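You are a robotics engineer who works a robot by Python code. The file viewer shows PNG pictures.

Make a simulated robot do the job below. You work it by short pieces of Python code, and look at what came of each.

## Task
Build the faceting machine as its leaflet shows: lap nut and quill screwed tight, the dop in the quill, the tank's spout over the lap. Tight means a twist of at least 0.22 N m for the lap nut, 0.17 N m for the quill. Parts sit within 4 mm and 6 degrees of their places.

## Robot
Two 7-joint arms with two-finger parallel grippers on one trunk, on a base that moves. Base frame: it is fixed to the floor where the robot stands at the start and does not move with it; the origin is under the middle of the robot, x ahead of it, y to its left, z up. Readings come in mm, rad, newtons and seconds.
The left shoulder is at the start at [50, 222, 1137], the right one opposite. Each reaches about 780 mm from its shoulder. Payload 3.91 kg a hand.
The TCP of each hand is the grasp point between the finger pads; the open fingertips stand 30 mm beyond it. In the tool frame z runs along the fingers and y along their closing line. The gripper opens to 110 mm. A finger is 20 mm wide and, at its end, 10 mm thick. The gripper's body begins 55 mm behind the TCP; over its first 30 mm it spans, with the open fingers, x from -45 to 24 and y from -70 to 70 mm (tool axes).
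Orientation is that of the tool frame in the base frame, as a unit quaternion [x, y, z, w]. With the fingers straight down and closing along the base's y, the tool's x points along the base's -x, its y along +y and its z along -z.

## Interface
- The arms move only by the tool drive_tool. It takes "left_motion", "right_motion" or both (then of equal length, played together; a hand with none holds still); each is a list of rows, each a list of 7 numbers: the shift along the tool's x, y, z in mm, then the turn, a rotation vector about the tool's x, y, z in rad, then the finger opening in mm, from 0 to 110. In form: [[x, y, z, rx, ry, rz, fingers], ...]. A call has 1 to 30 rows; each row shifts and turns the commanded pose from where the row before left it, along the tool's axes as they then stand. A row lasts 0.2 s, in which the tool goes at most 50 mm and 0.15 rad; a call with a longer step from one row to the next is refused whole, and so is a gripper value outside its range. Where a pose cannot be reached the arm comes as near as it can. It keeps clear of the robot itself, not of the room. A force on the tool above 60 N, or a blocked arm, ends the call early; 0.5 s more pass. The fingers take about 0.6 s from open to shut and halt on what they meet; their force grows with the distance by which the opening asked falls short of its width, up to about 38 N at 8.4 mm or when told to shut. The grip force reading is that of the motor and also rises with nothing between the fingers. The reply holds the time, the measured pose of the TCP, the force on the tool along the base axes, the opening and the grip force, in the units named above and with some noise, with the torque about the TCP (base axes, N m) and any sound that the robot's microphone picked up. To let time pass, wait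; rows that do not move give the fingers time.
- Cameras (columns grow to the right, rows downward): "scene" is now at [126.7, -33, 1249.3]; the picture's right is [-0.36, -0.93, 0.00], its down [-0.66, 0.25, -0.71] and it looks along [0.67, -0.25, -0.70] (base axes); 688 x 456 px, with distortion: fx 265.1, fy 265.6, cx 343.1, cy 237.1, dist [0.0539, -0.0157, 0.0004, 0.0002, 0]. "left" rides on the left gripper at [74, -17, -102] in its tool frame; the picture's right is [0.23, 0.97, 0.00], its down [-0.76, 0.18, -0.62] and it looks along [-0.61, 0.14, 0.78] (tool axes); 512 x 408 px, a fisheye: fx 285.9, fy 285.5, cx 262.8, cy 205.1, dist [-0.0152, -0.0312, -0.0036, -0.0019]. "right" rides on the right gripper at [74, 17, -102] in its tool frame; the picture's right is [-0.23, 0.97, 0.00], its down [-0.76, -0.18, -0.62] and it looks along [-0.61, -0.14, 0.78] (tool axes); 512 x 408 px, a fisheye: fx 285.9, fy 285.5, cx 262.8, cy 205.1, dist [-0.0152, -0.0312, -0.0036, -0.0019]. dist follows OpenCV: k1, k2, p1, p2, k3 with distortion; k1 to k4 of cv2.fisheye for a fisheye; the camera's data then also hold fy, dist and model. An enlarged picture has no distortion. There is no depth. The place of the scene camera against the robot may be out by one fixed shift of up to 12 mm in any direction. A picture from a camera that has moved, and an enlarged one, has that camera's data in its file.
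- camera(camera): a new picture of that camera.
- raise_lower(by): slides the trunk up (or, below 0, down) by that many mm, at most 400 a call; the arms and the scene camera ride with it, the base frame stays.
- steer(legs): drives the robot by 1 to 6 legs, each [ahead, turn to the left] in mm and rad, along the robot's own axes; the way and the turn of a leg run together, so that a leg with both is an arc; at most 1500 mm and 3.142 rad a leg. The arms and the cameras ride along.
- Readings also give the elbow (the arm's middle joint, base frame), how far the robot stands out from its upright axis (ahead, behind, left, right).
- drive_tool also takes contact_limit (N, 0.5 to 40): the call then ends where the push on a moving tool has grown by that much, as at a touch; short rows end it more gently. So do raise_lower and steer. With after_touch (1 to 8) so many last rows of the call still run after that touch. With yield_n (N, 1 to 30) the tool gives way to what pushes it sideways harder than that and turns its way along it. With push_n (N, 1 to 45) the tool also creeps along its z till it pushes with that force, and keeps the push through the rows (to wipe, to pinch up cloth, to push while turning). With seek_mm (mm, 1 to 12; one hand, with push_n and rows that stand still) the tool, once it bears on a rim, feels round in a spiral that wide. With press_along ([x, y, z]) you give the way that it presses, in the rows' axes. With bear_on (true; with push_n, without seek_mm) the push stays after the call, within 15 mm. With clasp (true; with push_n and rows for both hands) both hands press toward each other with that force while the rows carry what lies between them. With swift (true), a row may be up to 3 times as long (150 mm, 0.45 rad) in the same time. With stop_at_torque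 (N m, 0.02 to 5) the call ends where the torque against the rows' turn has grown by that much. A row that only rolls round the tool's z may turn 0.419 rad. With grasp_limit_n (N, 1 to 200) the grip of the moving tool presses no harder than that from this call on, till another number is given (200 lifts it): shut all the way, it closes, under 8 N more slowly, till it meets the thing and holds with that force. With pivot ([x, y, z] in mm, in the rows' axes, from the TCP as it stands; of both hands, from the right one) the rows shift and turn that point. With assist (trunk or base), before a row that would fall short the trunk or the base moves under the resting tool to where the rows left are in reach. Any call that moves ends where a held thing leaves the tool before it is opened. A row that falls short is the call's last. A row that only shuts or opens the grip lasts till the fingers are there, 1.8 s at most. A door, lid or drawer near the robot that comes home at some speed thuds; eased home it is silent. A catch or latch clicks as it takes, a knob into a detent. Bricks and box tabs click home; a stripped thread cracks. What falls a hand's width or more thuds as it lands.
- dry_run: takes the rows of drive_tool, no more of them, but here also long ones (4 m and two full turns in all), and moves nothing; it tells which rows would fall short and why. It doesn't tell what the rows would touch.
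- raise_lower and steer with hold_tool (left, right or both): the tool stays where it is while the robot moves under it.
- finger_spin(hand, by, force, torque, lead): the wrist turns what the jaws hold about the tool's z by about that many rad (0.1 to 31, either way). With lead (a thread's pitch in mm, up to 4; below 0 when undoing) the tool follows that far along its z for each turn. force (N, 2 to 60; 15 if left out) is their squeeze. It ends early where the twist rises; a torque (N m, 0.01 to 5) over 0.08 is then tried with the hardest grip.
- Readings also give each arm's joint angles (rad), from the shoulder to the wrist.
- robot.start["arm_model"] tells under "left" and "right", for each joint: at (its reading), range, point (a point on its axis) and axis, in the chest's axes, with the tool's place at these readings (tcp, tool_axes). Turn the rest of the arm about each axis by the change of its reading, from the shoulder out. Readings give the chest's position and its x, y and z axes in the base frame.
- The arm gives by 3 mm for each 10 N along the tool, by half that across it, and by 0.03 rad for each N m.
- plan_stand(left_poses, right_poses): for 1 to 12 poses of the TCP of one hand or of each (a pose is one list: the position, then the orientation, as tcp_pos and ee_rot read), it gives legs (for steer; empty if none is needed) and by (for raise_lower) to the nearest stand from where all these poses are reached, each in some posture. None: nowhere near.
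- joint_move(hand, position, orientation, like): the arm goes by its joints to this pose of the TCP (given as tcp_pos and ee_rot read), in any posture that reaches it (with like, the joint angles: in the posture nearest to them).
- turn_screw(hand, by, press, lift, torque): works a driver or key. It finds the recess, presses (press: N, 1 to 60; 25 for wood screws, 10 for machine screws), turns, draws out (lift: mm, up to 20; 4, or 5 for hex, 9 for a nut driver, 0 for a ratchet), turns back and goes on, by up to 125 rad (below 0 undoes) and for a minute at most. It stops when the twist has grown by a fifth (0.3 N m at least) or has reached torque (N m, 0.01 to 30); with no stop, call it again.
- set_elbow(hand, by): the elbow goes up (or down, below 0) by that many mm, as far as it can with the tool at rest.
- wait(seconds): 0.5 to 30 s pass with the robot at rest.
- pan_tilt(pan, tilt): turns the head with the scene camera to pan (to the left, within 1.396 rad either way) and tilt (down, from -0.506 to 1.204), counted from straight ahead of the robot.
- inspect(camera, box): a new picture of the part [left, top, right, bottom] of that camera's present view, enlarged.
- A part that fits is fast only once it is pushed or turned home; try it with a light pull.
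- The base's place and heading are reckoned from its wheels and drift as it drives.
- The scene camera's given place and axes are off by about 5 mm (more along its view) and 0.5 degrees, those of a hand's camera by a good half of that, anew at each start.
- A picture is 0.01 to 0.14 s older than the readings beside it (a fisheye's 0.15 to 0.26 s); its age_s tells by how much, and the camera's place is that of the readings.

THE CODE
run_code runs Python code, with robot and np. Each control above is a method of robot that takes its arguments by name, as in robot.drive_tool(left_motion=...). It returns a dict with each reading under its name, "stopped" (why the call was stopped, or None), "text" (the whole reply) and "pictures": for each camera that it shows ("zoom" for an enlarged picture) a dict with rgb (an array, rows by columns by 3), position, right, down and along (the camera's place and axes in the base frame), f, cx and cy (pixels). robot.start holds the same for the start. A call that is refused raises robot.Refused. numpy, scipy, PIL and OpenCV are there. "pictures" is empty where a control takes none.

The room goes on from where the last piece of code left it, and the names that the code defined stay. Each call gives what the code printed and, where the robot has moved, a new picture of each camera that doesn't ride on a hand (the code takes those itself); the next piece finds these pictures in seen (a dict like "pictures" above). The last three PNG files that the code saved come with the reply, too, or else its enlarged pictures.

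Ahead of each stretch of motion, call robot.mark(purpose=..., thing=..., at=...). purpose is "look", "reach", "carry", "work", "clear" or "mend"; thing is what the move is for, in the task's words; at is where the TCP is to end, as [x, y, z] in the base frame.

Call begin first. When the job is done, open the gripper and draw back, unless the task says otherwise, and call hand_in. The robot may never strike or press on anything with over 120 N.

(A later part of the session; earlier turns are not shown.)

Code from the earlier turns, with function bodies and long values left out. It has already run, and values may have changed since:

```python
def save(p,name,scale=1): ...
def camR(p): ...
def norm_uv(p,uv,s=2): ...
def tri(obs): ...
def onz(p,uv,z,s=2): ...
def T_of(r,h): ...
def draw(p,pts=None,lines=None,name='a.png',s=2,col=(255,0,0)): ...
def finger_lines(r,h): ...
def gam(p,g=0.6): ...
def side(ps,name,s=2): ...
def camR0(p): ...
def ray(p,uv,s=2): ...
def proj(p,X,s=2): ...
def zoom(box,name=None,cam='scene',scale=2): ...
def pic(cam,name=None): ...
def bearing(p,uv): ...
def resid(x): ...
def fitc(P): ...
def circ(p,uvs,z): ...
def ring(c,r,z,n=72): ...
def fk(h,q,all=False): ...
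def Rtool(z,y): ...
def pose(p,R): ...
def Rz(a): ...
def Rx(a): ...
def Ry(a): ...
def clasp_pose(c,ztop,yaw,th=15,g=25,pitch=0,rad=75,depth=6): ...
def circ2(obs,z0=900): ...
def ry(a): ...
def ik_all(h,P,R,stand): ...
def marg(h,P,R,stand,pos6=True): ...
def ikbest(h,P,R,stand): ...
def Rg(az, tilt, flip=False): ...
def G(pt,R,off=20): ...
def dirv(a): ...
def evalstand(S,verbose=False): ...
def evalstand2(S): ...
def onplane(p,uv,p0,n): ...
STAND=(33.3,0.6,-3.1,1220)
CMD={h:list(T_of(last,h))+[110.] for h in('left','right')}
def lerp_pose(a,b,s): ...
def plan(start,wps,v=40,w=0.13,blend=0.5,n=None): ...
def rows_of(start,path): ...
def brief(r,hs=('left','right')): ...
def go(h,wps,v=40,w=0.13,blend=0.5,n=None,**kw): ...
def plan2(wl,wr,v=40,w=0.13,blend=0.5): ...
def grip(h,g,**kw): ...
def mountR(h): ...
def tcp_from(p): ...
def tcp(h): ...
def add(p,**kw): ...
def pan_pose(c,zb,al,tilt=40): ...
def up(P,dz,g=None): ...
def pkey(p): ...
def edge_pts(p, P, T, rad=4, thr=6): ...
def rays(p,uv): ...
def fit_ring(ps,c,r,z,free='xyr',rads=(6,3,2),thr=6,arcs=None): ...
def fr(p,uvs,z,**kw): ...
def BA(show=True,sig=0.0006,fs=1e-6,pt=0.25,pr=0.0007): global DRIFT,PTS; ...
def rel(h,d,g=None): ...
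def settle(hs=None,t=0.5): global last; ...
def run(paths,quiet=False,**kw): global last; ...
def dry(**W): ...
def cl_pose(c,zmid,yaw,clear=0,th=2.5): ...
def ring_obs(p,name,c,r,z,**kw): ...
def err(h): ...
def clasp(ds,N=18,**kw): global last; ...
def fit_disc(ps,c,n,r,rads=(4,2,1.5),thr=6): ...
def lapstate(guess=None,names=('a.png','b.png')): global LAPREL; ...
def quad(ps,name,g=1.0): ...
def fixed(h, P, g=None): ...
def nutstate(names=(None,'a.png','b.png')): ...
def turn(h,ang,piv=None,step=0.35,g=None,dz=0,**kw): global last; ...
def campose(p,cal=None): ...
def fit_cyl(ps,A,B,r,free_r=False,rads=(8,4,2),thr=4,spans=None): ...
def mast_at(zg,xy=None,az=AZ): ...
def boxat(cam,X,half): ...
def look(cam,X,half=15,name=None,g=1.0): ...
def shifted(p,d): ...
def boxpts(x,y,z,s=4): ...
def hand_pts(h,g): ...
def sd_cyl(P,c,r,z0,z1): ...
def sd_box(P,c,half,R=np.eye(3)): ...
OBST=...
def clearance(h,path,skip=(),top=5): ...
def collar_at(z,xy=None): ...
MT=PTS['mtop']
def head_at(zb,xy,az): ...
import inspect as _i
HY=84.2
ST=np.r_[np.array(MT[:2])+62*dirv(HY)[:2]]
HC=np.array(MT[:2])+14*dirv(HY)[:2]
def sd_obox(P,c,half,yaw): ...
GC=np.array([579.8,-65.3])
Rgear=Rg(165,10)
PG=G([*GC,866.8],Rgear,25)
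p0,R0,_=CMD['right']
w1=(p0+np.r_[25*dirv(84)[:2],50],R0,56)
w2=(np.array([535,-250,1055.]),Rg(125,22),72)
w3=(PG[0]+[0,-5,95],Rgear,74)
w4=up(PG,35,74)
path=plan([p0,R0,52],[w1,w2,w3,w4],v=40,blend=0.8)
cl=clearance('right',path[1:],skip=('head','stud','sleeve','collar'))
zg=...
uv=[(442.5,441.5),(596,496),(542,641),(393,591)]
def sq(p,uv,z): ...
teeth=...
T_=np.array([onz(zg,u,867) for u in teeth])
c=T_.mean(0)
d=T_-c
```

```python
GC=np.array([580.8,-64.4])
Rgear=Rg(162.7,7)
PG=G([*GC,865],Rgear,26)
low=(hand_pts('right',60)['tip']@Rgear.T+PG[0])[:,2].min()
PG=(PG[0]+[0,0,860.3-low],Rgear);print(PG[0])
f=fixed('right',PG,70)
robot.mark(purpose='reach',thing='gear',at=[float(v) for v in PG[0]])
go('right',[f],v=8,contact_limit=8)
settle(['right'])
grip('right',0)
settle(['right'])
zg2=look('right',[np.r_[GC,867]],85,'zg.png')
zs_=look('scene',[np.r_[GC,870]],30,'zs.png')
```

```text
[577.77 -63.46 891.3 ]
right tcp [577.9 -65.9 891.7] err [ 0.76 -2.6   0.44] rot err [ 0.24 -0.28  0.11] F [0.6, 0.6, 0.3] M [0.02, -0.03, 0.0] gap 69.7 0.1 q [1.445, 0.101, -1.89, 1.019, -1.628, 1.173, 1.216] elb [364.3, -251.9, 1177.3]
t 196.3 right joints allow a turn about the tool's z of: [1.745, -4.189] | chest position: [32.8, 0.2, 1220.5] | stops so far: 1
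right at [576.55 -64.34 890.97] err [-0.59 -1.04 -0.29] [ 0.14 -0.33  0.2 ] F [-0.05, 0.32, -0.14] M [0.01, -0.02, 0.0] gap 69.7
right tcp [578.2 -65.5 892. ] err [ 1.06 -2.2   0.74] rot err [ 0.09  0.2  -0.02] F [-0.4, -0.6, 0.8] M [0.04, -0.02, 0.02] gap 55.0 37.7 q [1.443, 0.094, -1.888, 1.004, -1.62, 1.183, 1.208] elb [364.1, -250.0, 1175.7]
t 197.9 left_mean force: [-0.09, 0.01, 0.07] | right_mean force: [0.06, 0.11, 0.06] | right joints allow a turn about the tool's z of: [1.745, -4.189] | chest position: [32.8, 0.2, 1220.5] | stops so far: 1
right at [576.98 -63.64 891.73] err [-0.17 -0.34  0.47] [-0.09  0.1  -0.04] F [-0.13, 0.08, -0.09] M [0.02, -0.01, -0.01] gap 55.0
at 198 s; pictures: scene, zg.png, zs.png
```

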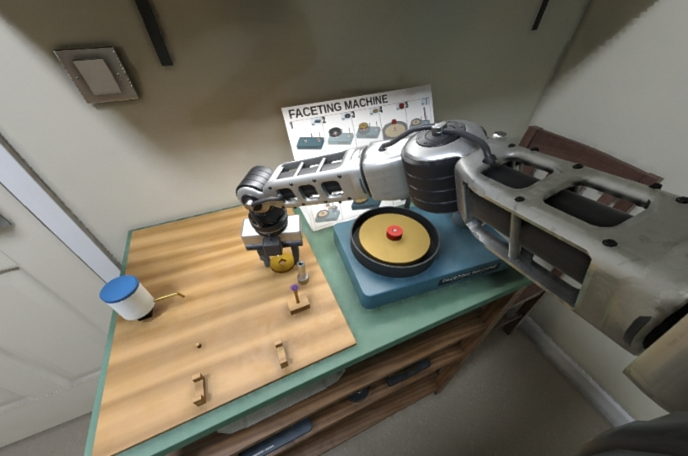

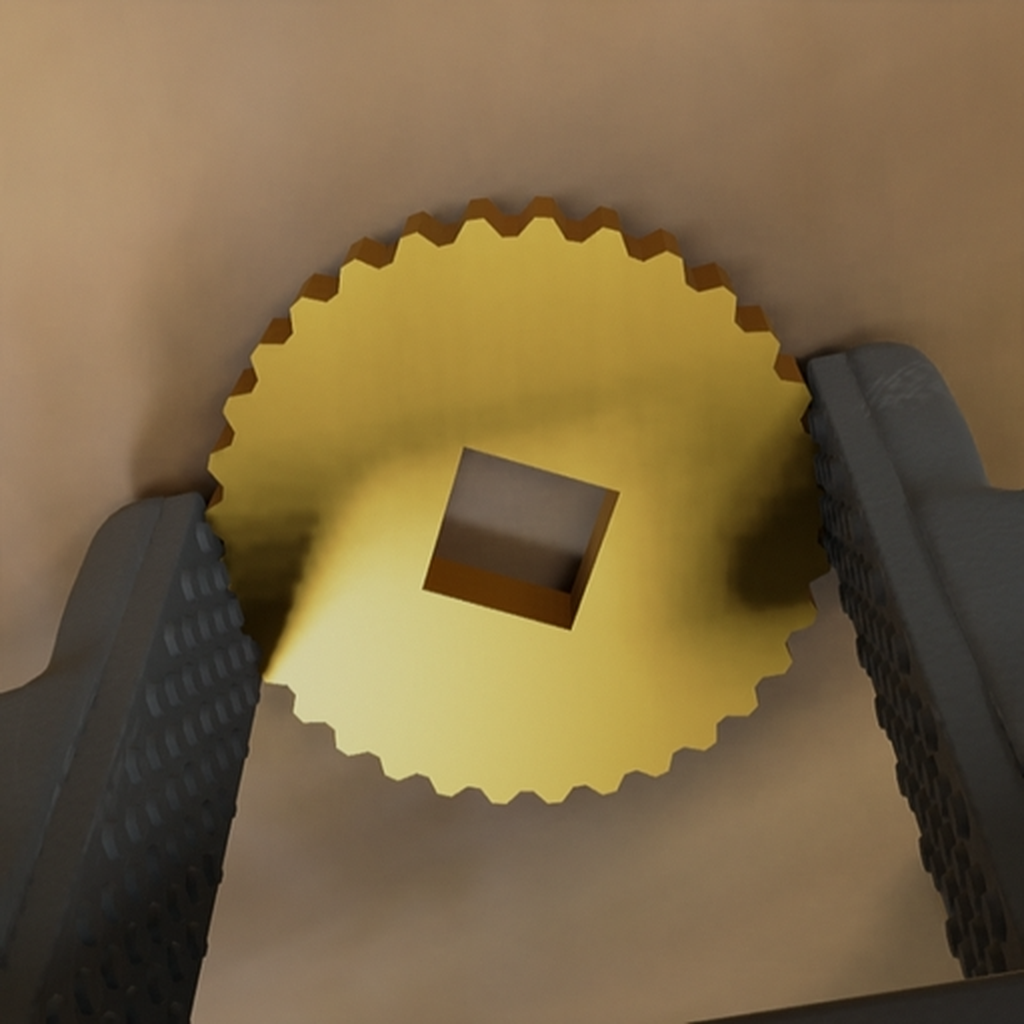

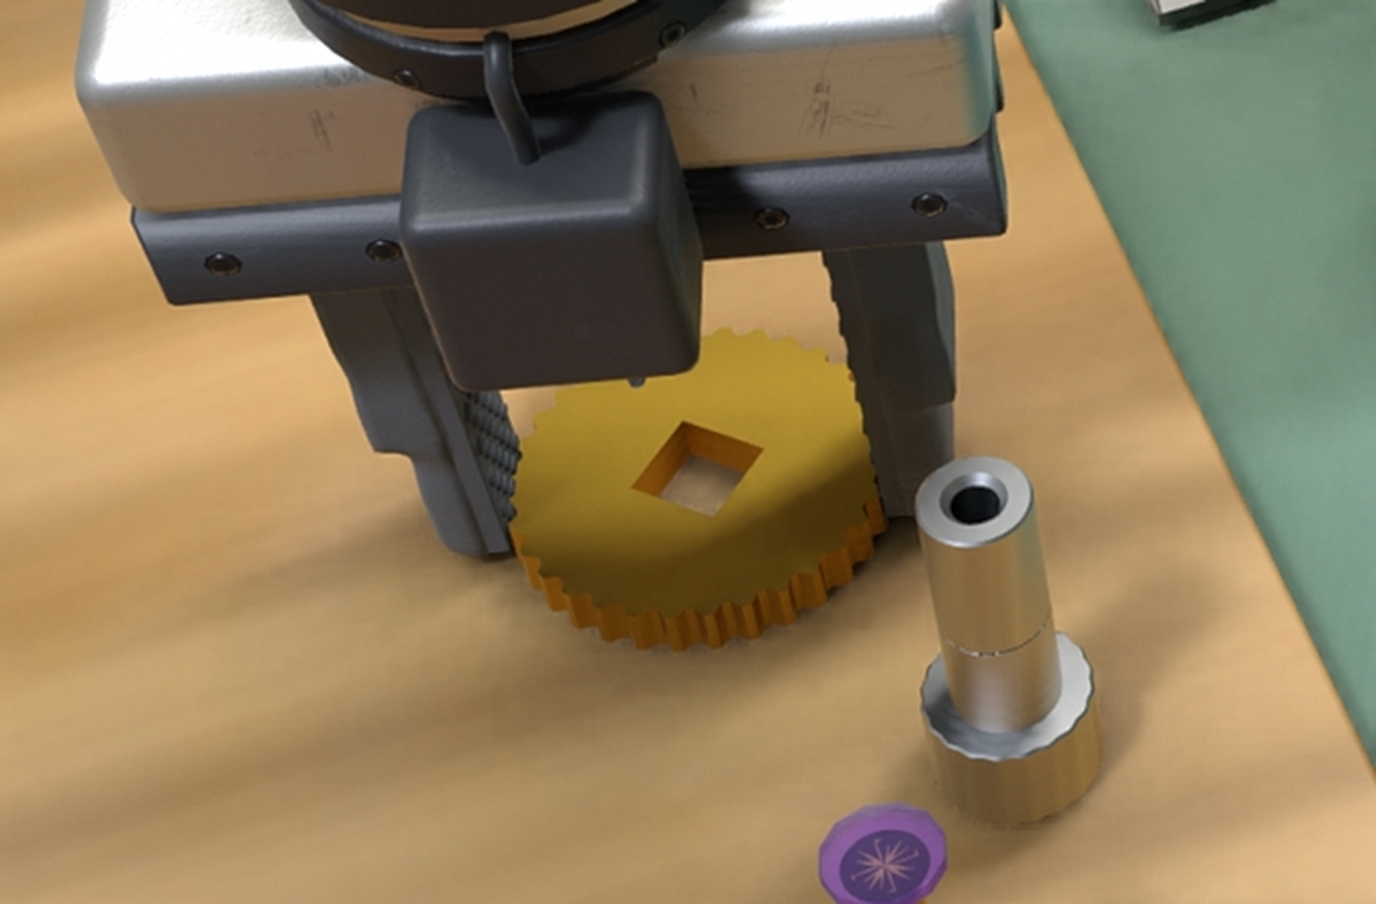

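```python
uv=[(464,447),(620,492),(571,630.5),(423,588.5)]
c,l,a=sq(zg2,uv,866.6);print(c,l,a)
pt,Rt=tcp_from(zg2)
GT=Rt.T@(c-pt);GR=Rt.T@Rz(a.mean());print(GT)
GBOX=boxat('right',[np.r_[GC,867]],85);print(GBOX)
def gear_pose(xy,ztop,yaw):
    R=Rz(yaw)@GR.T
    return np.r_[xy[:2],ztop]-R@GT,R
H=gear_pose(ST,1052,HY-90)
p0,R0,_=CMD['right']
w1=(p0+[0,0,45],R0,0);w2=(p0+[0,-15,130],R0,0);w3=(np.array([525,-330,1090.]),gear_pose(ST,1052,HY-85)[1],0);w4=(H[0]+[0,0,10],H[1],0)
path=plan(CMD['right'],[w1,w2,w3,w4,(*H,0)],v=32,blend=0.8)
print(len(path),clearance('right',path,skip=('gear','board')))
print(dry(right=[w1,w2,w3,w4,(*H,0),up(H,-32)]))
robot.mark(purpose='carry',thing='gear',at=[float(v) for v in H[0]-[0,0,30]])
run({'right':path})
settle(['right'])
zg3=zoom(GBOX,'zg.png','right')
zs_=look('scene',[np.r_[ST,1035]],25,'zs.png',0.8)
zl=look('left',[np.r_[ST,1030]],20,'zl.png',0.8)
```

```text
[580.5  -65.09 866.6 ] [14.54 14.52 14.51 14.39] [43.26 43.3  42.75 43.43]
[ 0.76  0.27 25.4 ]
[np.float64(178.72167884780959), np.float64(80.94164837637285), np.float64(348.7216788478096), np.float64(250.94164837637285)]
18 [('stud', (8.8, 'tip')), ('sleeve', (29.9, 'tip')), ('mast', (30.7, 'body')), ('head', (30.8, 'tip')), ('quill', (38.5, 'body'))]
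every row is in reach
right tcp [ 493.2 -434.4 1077.3] err [-0.56 -3.84  0.17] rot err [-0.32  0.13 -0.19] F [0.3, 0.6, -0.1] M [0.0, -0.01, 0.02] gap 55.0 37.6 q [1.894, 1.084, -1.878, 1.499, -1.543, 1.559, 1.496] elb [207.0, -487.6, 1265.2]
t 202.4 right joints allow a turn about the tool's z of: [1.396, -4.363] | chest position: [32.8, 0.1, 1221.0] | stops so far: 1
right at [ 494.01 -431.65 1076.79] err [ 0.25 -1.09 -0.33] [-0.14  0.15 -0.05] F [-0.13, -0.19, -0.12] M [-0.04, 0.01, -0.01] gap 55.0
at 203 s; pictures: scene, zg.png, zs.png, zl.png
```

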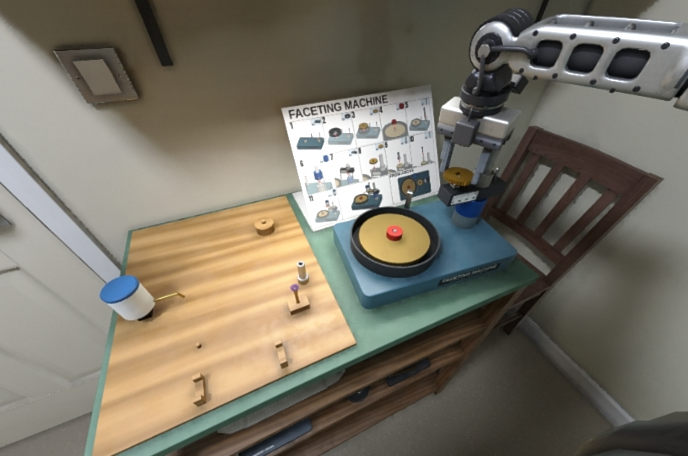

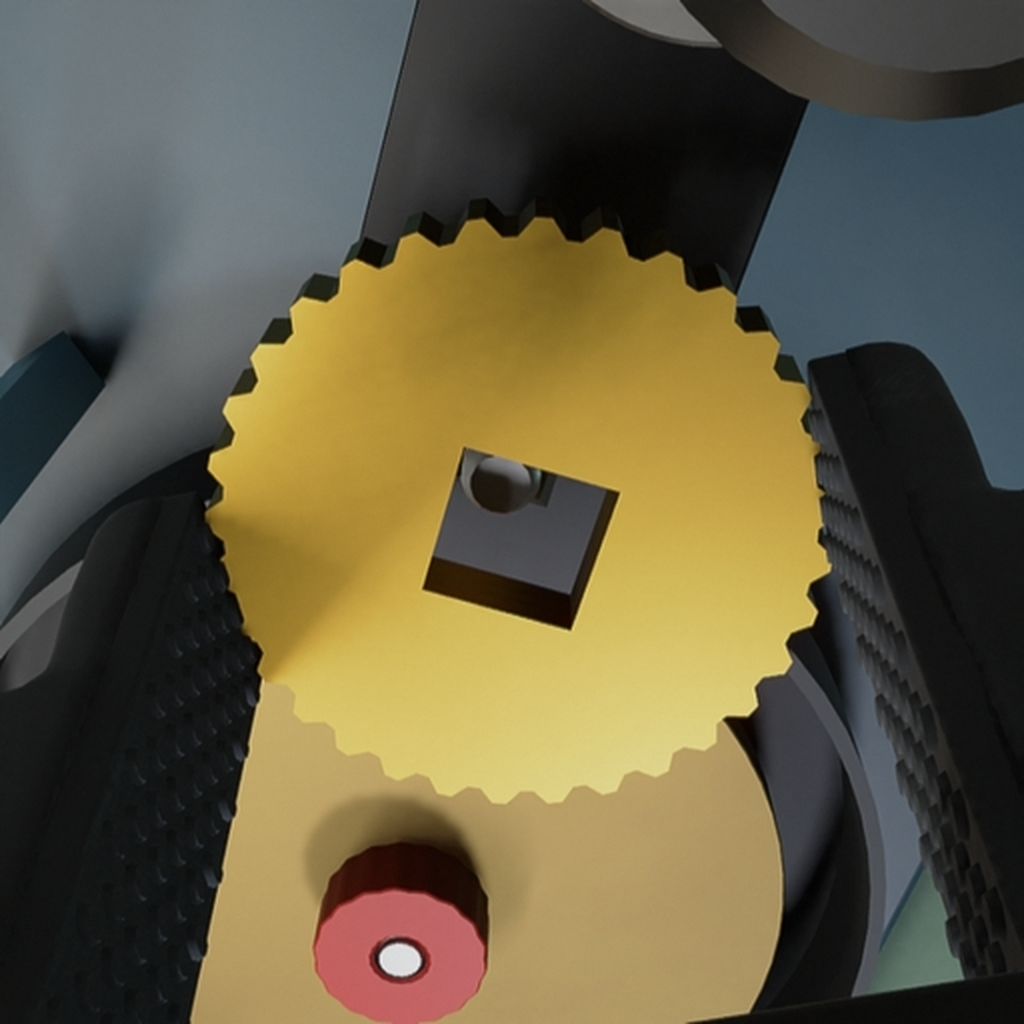

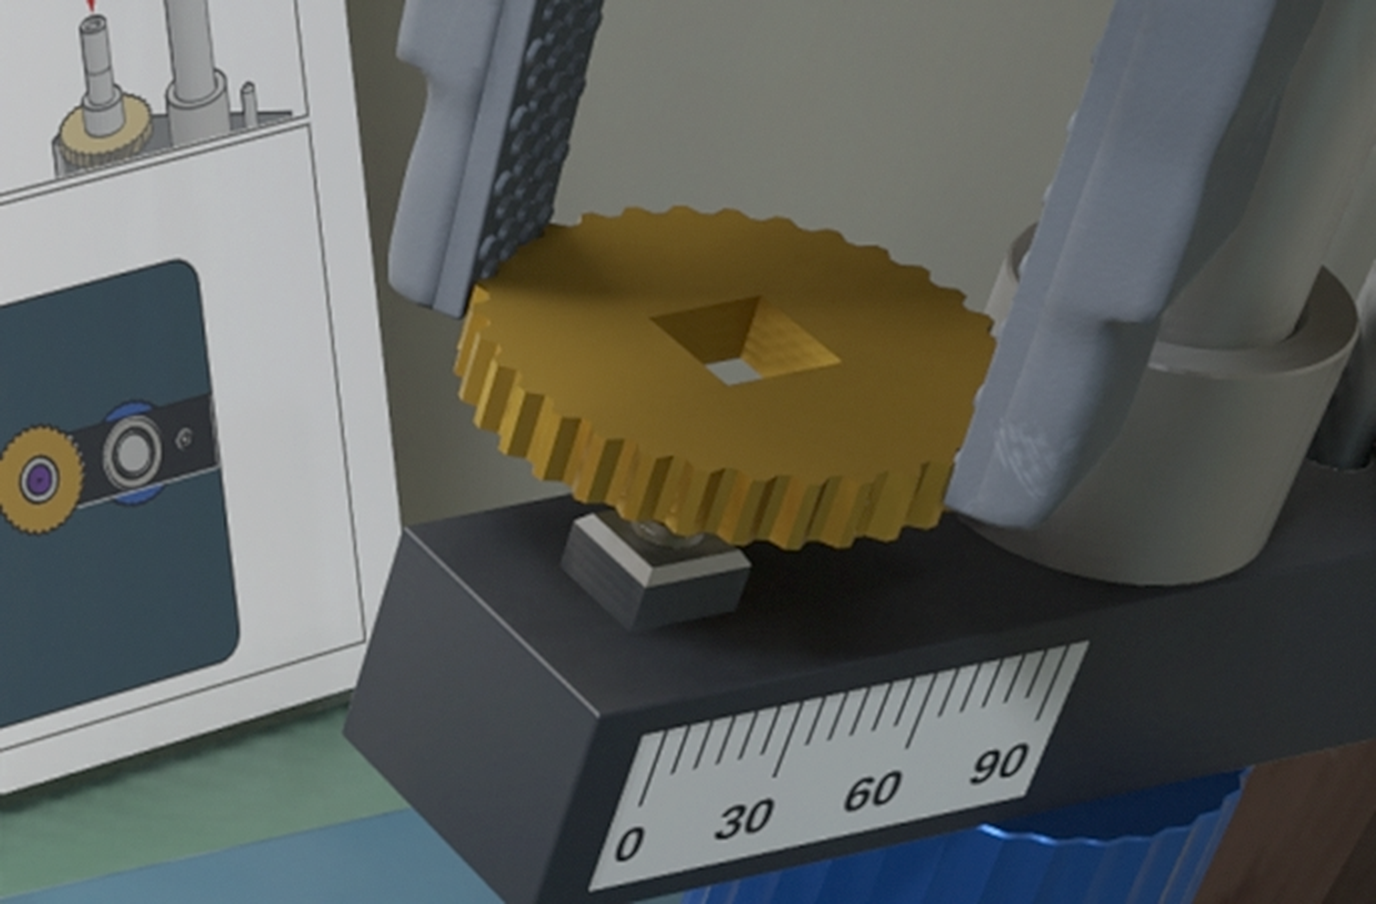

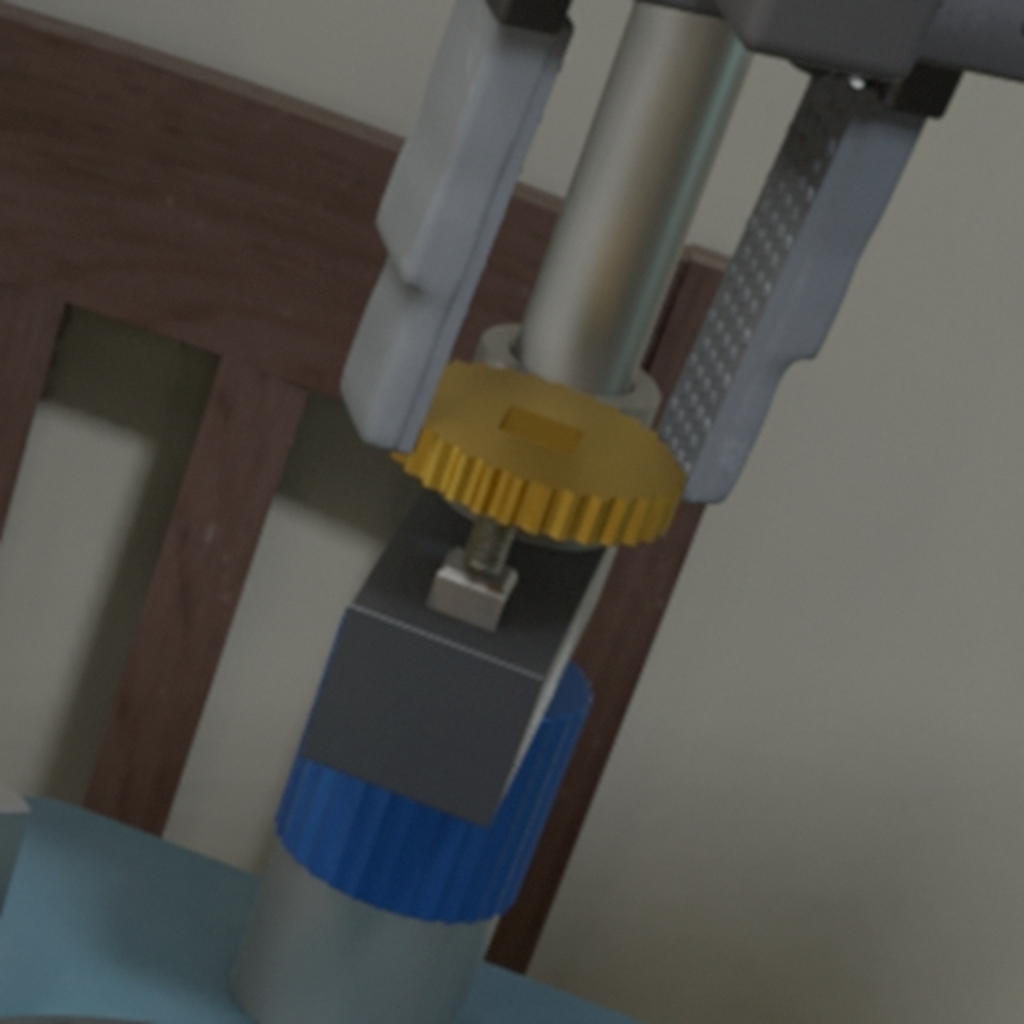

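```python
pt,Rt=tcp_from(zg3);gc=pt+Rt@GT;print('gear',gc,np.degrees(np.arctan2((Rt@GR)[1,0],(Rt@GR)[0,0])))
for z in (1036,1037,1038): print('stud',onz(zg3,(500.5,484),z))
# head edges in the hand camera
for e in (((417,0),(364,232)),((808,103),(738,285))):
    a,b=onz(zg3,e[0],1015),onz(zg3,e[1],1015);d=b-a;n=np.array([d[1],-d[0],0])/np.linalg.norm(d);print('edge yaw',np.degrees(np.arctan2(d[1],d[0])),'dist',(a-gc)@n)
print('scene hole',sq(zs_,[(650,317),(762,295),(843,361),(726,386)],gc[2]))
B=np.array([onz(zs_,u,1015.2) for u in [(562,567),(638,630),(735,611)]]);print(B,(B[0]+B[2])/2)
Hd=np.array([onz(zs_,u,1015.2) for u in [(406,529),(599,715),(1375,556)]]);print(Hd,np.degrees(np.arctan2(*(Hd[1]-Hd[2])[[1,0]])))
print('left hole',sq(zl,[(512,405),(582,431),(572,450),(500,424)],gc[2]))
print(np.array([onz(zl,u,1015.2) for u in [(428,604),(496,631),(351,606),(543,679)]]))
print('tri hole',[tri([(zs_,a),(zl,b)]) for a,b in (((650,317),(500,424)),((726,386),(572,450)),((762,295),(512,405)),((843,361),(582,431)))])
print('tri boss',[tri([(zs_,a),(zl,b)]) for a,b in (((562,567),(428,604)),((638,630),(496,631)),((406,529),(351,606)),((599,715),(543,679)))])
```

```text
gear [ 495.15 -435.32 1051.67] -5.851617410231038
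stud [ 497.09 -434.34 1036.  ]
stud [ 497.14 -434.73 1037.  ]
stud [ 497.19 -435.12 1038.  ]
edge yaw 84.79267798697174 dist 21.490117402892093
edge yaw 83.40741516784132 dist -17.73786442512241
scene hole (array([ 491.91, -432.87, 1051.67]), array([14.52, 14.4 , 15.14, 14.67]), array([84.27, 84.58, 85.24, 82.17]))
[[ 504.12 -430.45 1015.2 ]
 [ 490.4  -429.96 1015.2 ]
 [ 488.84 -442.7  1015.2 ]] [ 496.48 -436.58 1015.2 ]
[[ 517.92 -418.94 1015.2 ]
 [ 479.08 -414.83 1015.2 ]
 [ 467.05 -518.51 1015.2 ]] 83.3844163260189
left hole (array([ 494.  , -429.74, 1051.67]), array([14.02, 11.92, 14.2 , 12.31]), array([84.77, 84.06, 86.35, 83.29]))
[[ 503.07 -432.22 1015.2 ]
 [ 488.99 -430.14 1015.2 ]
 [ 517.38 -418.58 1015.2 ]
 [ 478.29 -414.41 1015.2 ]]
tri hole [(array([ 501.56, -428.45, 1050.32]), array([0.06, 0.06])), (array([ 487.26, -426.76, 1050.33]), array([0.29, 0.29])), (array([ 500.14, -443.08, 1049.91]), array([0.25, 0.25])), (array([ 486.02, -442.06, 1049.75]), array([0.17, 0.17]))]
tri boss [(array([ 503.16, -429.33, 1016.16]), array([0.05, 0.05])), (array([ 489.2 , -428.58, 1016.01]), array([0.28, 0.28])), (array([ 517.46, -418.46, 1015.41]), array([0.17, 0.17])), (array([ 478.43, -414.11, 1015.54]), array([0.24, 0.24]))]
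at 203 s; pictures: none, as the robot has not moved
```

```python
p0,R0,_=CMD['right']
dzs=np.cumsum([2,4,5,5,4,3,3,2.5,2,2,1.5]);fr_=[0.4,0.8]+[1]*9
print(dzs)
robot.mark(purpose='carry',thing='gear',at=[float(p0[0]+1.9),float(p0[1]),float(p0[2]-29.3)])
r=run({'right':[(p0+np.array([1.9*f,0,-d]),R0,0) for d,f in zip(dzs,fr_)]},contact_limit=8)
settle(['right'])
zg3=zoom(GBOX,'zg.png','right');pt,Rt=tcp_from(zg3);gc=pt+Rt@GT;print('gear',gc)
zs_=look('scene',[np.r_[ST,1025]],25,'zs.png',0.8)
zl=look('left',[np.r_[ST,1025]],20,'zl.png',0.8)
```

```text
[ 2.   6.  11.  16.  20.  23.  26.  28.5 30.5 32.5 34. ]
right tcp [ 493.9 -431.5 1049.9] err [-1.76 -0.94 -1.64] rot err [-0.29 -0.03 -0.18] F [0.6, -1.8, 1.9] M [-0.04, -0.05, 0.0] gap 55.0 38.1 q [1.869, 1.077, -1.93, 1.499, -1.548, 1.484, 1.506] elb [208.1, -487.5, 1260.0]
t 205.6 right joints allow a turn about the tool's z of: [1.396, -4.363] | chest position: [32.6, 0.1, 1220.4] | stops so far: 1 | stopped in row 11 (right hand): the force on the tool changed by as much as was asked; the commanded pose now lies on the row's line, as far along as the tool got
right at [ 494.8  -430.52 1051.55] err [-0.86  0.04  0.01] [-0.19  0.14 -0.12] F [-0.42, -1.24, 0.69] M [-0.01, -0.05, 0.01] gap 55.0
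gear [ 495.94 -434.21 1026.43]
at 206 s; pictures: scene, zg.png, zs.png, zl.png
```

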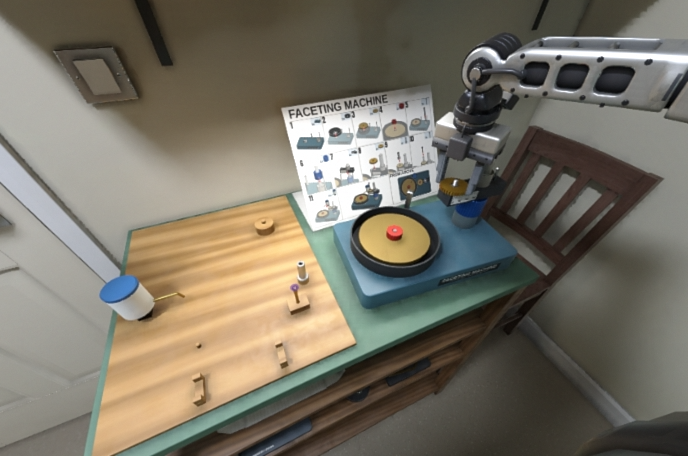

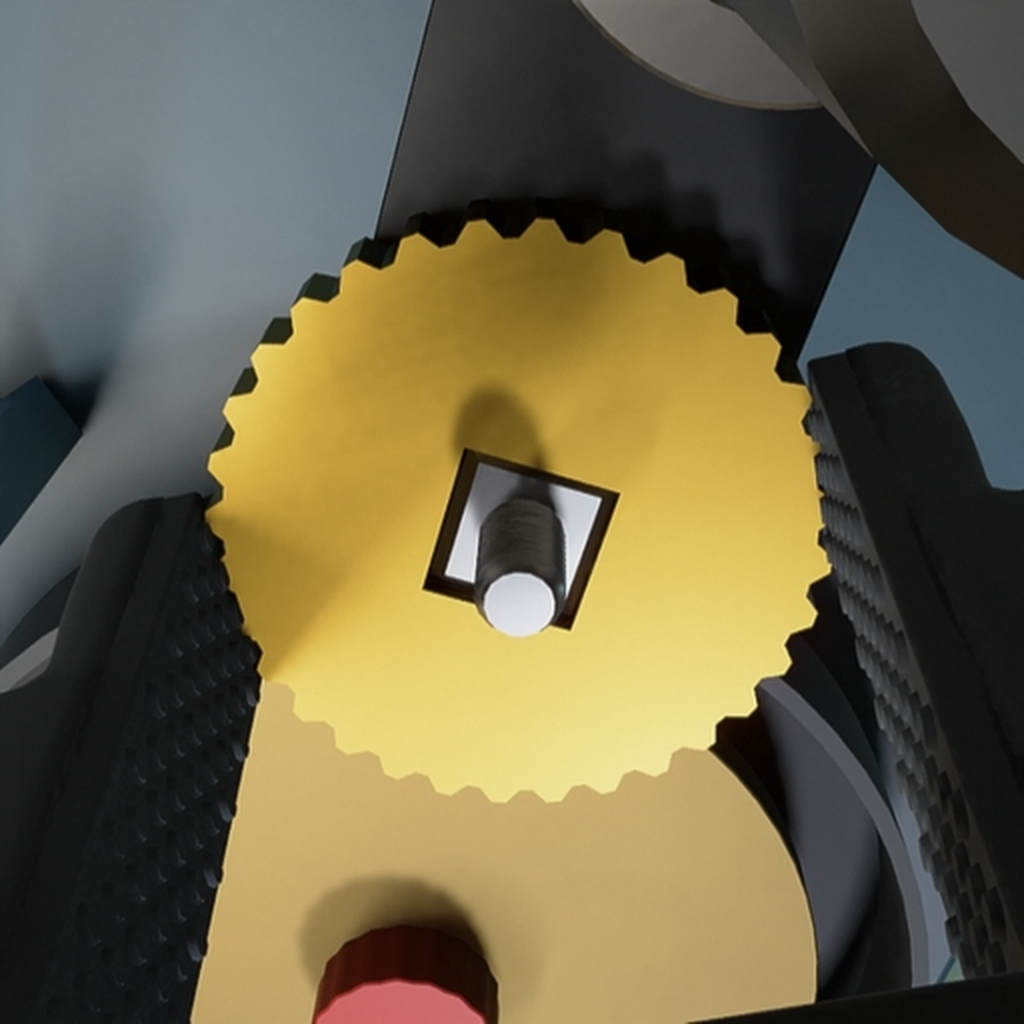

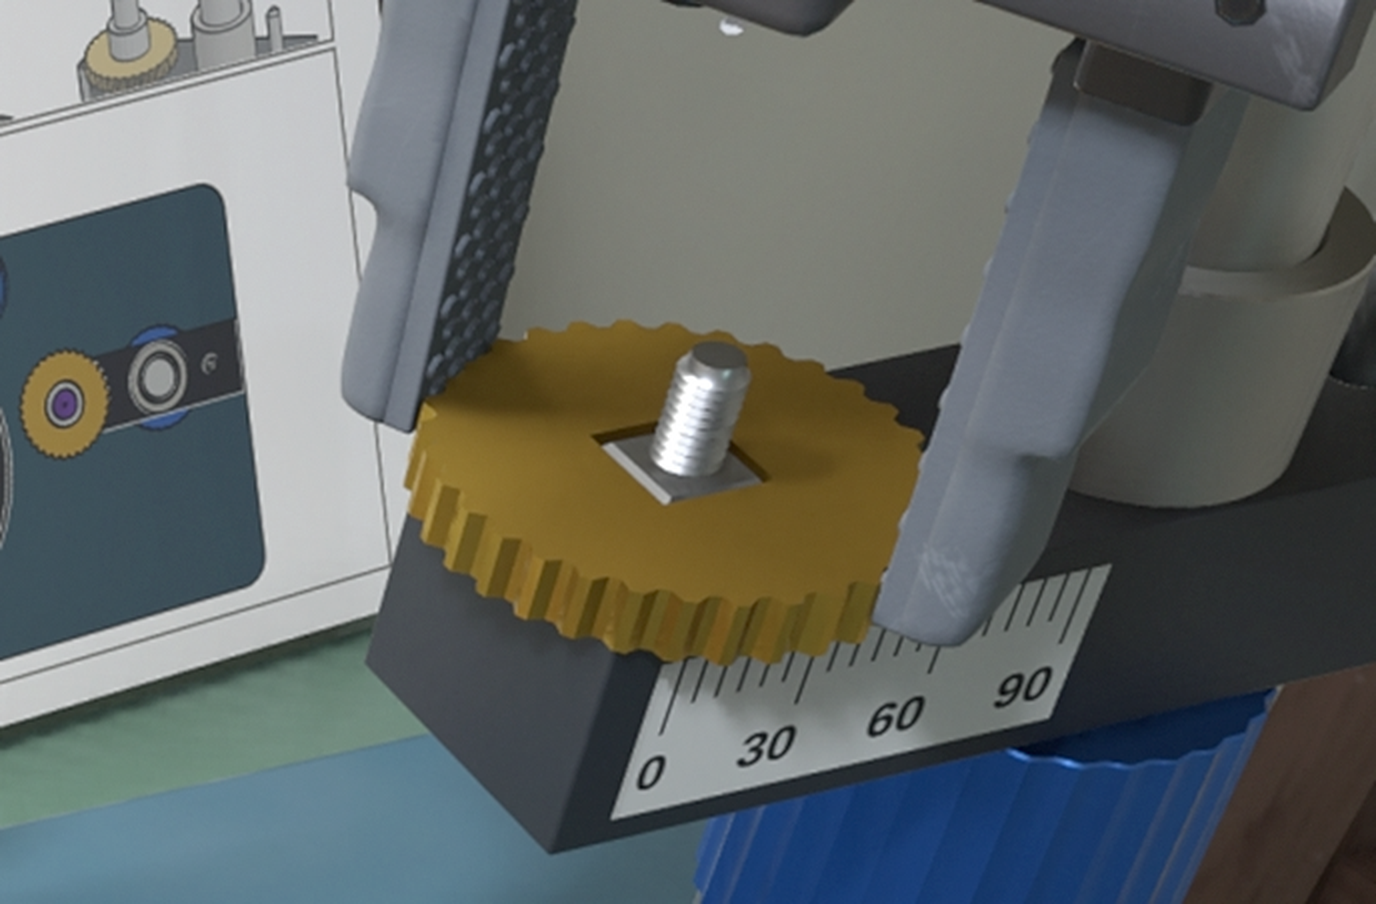

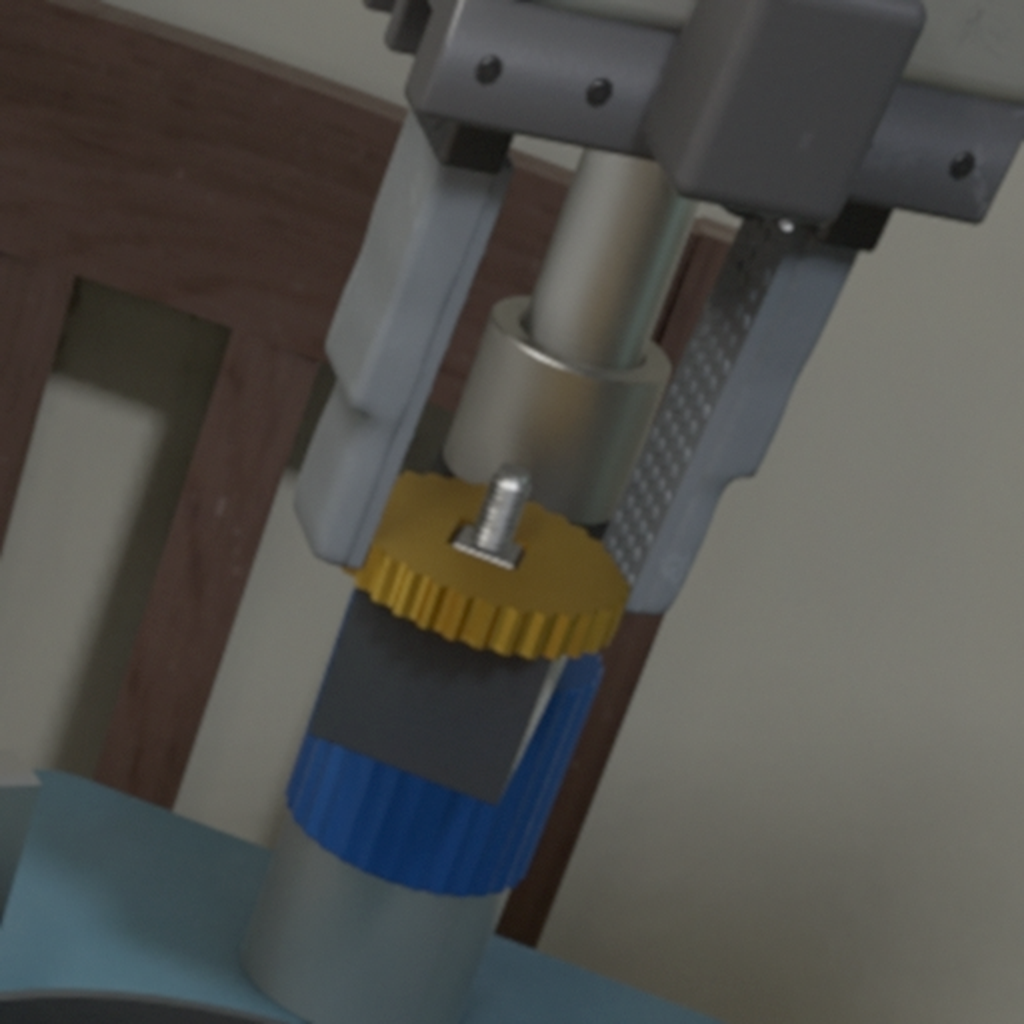

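```python
print('stud top',tri([(zs_,(719,355)),(zl,(513,471)),(zg3,(520,604))]),tri([(zs_,(719,355)),(zl,(513,471))]))
print('hole corners',[tri([(zs_,a),(zl,b)])[0] for a,b in (((590,435),(449,542)),((668,506),(517,569)),((772,480),(528,549)))])
print('head bottom corners',[tri([(zs_,a),(zl,b)])[0] for a,b in (((365,662),(307,734)),((552,855),(497,803)))])
zt=look('scene',[np.r_[496,-435,1032]],8,'zt.png',1.4)
zt2=look('scene',[np.r_[478,-418,1018]],10,'zt2.png',0.7)
```

```text
stud top (array([ 495.77, -433.61, 1037.37]), array([0.55, 0.62, 0.4 ])) (array([ 496.25, -435.  , 1036.67]), array([0.14, 0.14]))
hole corners [array([ 503.62, -427.42, 1023.71]), array([ 489.55, -427.06, 1022.97]), array([ 488.32, -440.85, 1022.83])]
head bottom corners [array([ 517.96, -418.34,  985.05]), array([ 478.22, -414.02,  985.48])]
at 206 s; pictures: zt.png, zt2.png
```

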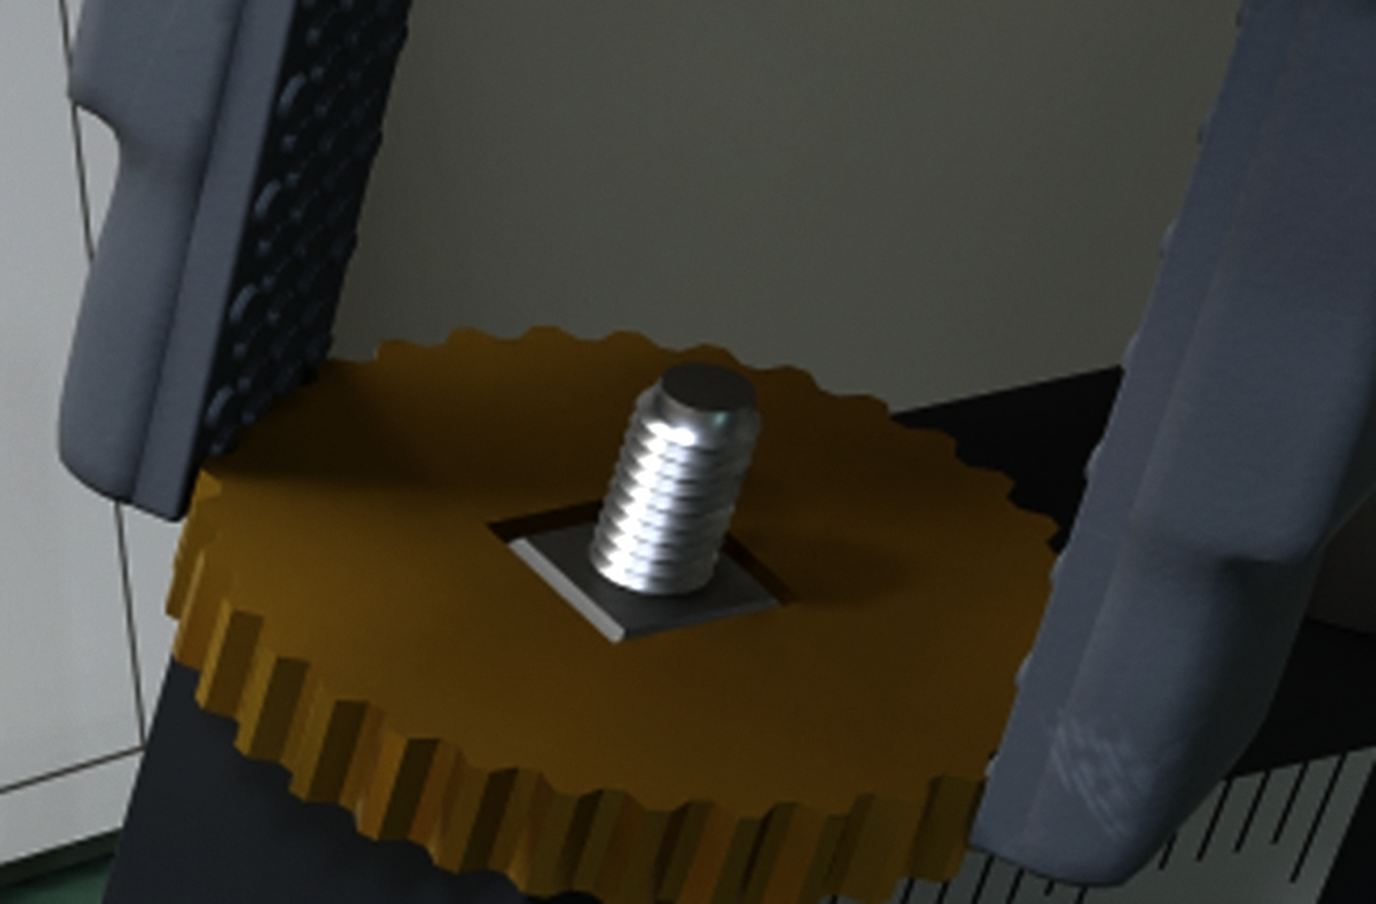

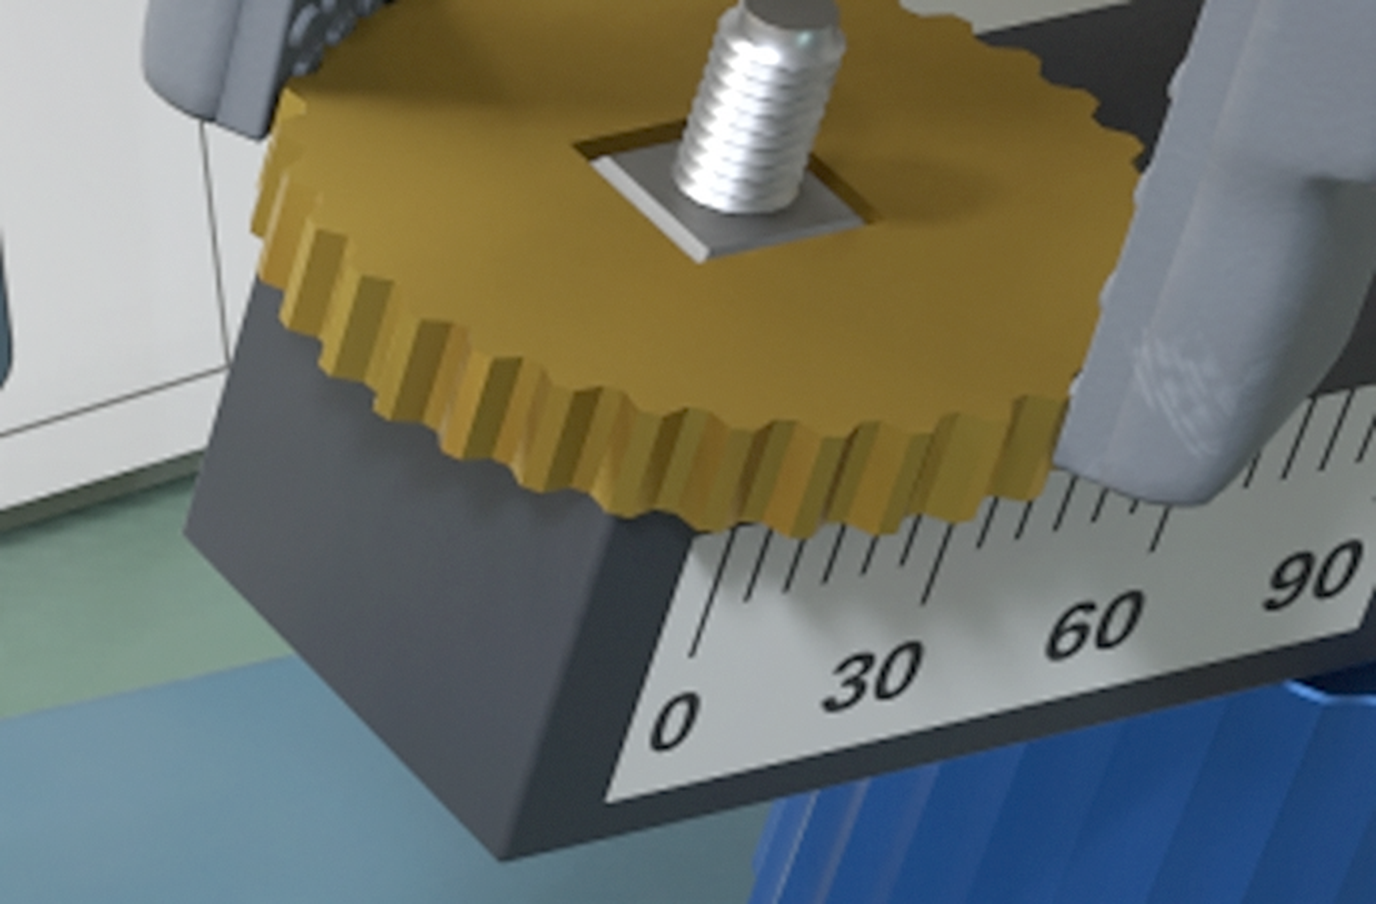

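```python
from scipy.ndimage import map_coordinates
o,_=campose(zt);top=onz(zt,(709,386),1036.7);v=(o-top)*[1,1,0];v/=np.linalg.norm(v)
zz=np.arange(1024,1034.5,0.02);gr=np.asarray(zt['rgb']).astype(float).mean(2)
for ang in (-50,10,30):
    u=proj(zt,np.c_[np.tile((top+3.9*(Rz(ang)@v))[:2],(len(zz),1)),zz],1)
    s=map_coordinates(gr,[u[:,1],u[:,0]],order=3);s=s-np.polyval(np.polyfit(zz-1030,s,3),zz-1030)
    ps=np.arange(0.9,2.2,0.01);print('pitch',ps[np.argmax([abs((s*np.exp(2j*np.pi*zz/q)).sum()) for q in ps])])
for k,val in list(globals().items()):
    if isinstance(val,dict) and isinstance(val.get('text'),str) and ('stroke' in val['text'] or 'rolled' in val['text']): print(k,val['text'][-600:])
STC=CMD['right'][0]+CMD['right'][1]@GT;print('axis in CMD terms',STC, 'stud hand cam',onz(zg3,(520,604),1039))
ST=np.array([496.0,-434.4])
OBST['gear']=lambda P:sd_cyl(P,ST,29,1015,1025.5)
OBST['stud']=lambda P:sd_cyl(P,ST,4.5,1015,1039.5)
QC=np.array([514.9,-94.8])
Rq=Rg(255,0);PQ=(np.r_[QC,912.],Rq)
p0,R0,_=CMD['right']
w1=(p0+[0,0,40],R0,68);w2=(p0+[3,70,45],Rg(125,5),60);w3=(np.array([508,-210,1065.]),Rg(190,0),45);w4=(PQ[0]+[0,-5,85],Rg(248,0),38);w5=up(PQ,42,38)
path=plan([p0,R0,68],[w1,w2,w3,w4,w5],v=38,w=0.14,blend=0.8)
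print(len(path),clearance('right',path),np.abs(np.array(rows_of(CMD['right'],path)))[:,3:6].max())
print(clearance('right',[(*PQ,38)]))
print(dry(right=[w1,w2,w3,w4,w5,(*PQ,38)]))
print(ikbest('right',*PQ,STAND),ikbest('right',np.r_[ST,1085],Rg(330,0),STAND))
if clearance('right',path)[0][1][0]>3:
    robot.mark(purpose='clear',thing='gear',at=[float(v) for v in w1[0]])
    grip('right',68,quiet=True)
    robot.mark(purpose='reach',thing='quill',at=[float(v) for v in PQ[0]])
    run({'right':path})
    settle(['right'])
    zq=look('right',[np.r_[QC,895]],70,'zq.png')
    zs_=look('scene',[np.r_[QC,910]],30,'zs.png')
    zl=look('left',[np.r_[QC,910]],35,'zl.png')
```

```text
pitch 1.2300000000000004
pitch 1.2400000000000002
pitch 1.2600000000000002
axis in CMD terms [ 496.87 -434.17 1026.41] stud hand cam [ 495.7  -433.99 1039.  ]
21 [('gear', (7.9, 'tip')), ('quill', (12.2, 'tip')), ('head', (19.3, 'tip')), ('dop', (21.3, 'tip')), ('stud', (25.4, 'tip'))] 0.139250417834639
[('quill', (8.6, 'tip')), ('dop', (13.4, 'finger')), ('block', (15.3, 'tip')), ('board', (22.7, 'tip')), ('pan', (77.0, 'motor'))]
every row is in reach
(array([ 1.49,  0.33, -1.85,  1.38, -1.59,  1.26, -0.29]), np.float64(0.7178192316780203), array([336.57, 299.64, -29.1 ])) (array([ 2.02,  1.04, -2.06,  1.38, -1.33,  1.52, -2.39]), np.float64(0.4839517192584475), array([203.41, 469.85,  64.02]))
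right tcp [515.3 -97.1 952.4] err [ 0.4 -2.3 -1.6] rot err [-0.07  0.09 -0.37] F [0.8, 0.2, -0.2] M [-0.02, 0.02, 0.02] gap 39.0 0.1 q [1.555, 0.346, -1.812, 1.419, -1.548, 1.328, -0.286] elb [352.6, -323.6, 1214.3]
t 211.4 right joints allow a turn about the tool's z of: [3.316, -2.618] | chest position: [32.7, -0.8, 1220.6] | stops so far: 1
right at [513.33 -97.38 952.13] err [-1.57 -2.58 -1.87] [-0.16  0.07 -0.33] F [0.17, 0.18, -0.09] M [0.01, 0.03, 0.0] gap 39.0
at 212 s; pictures: scene, zq.png, zs.png, zl.png
```

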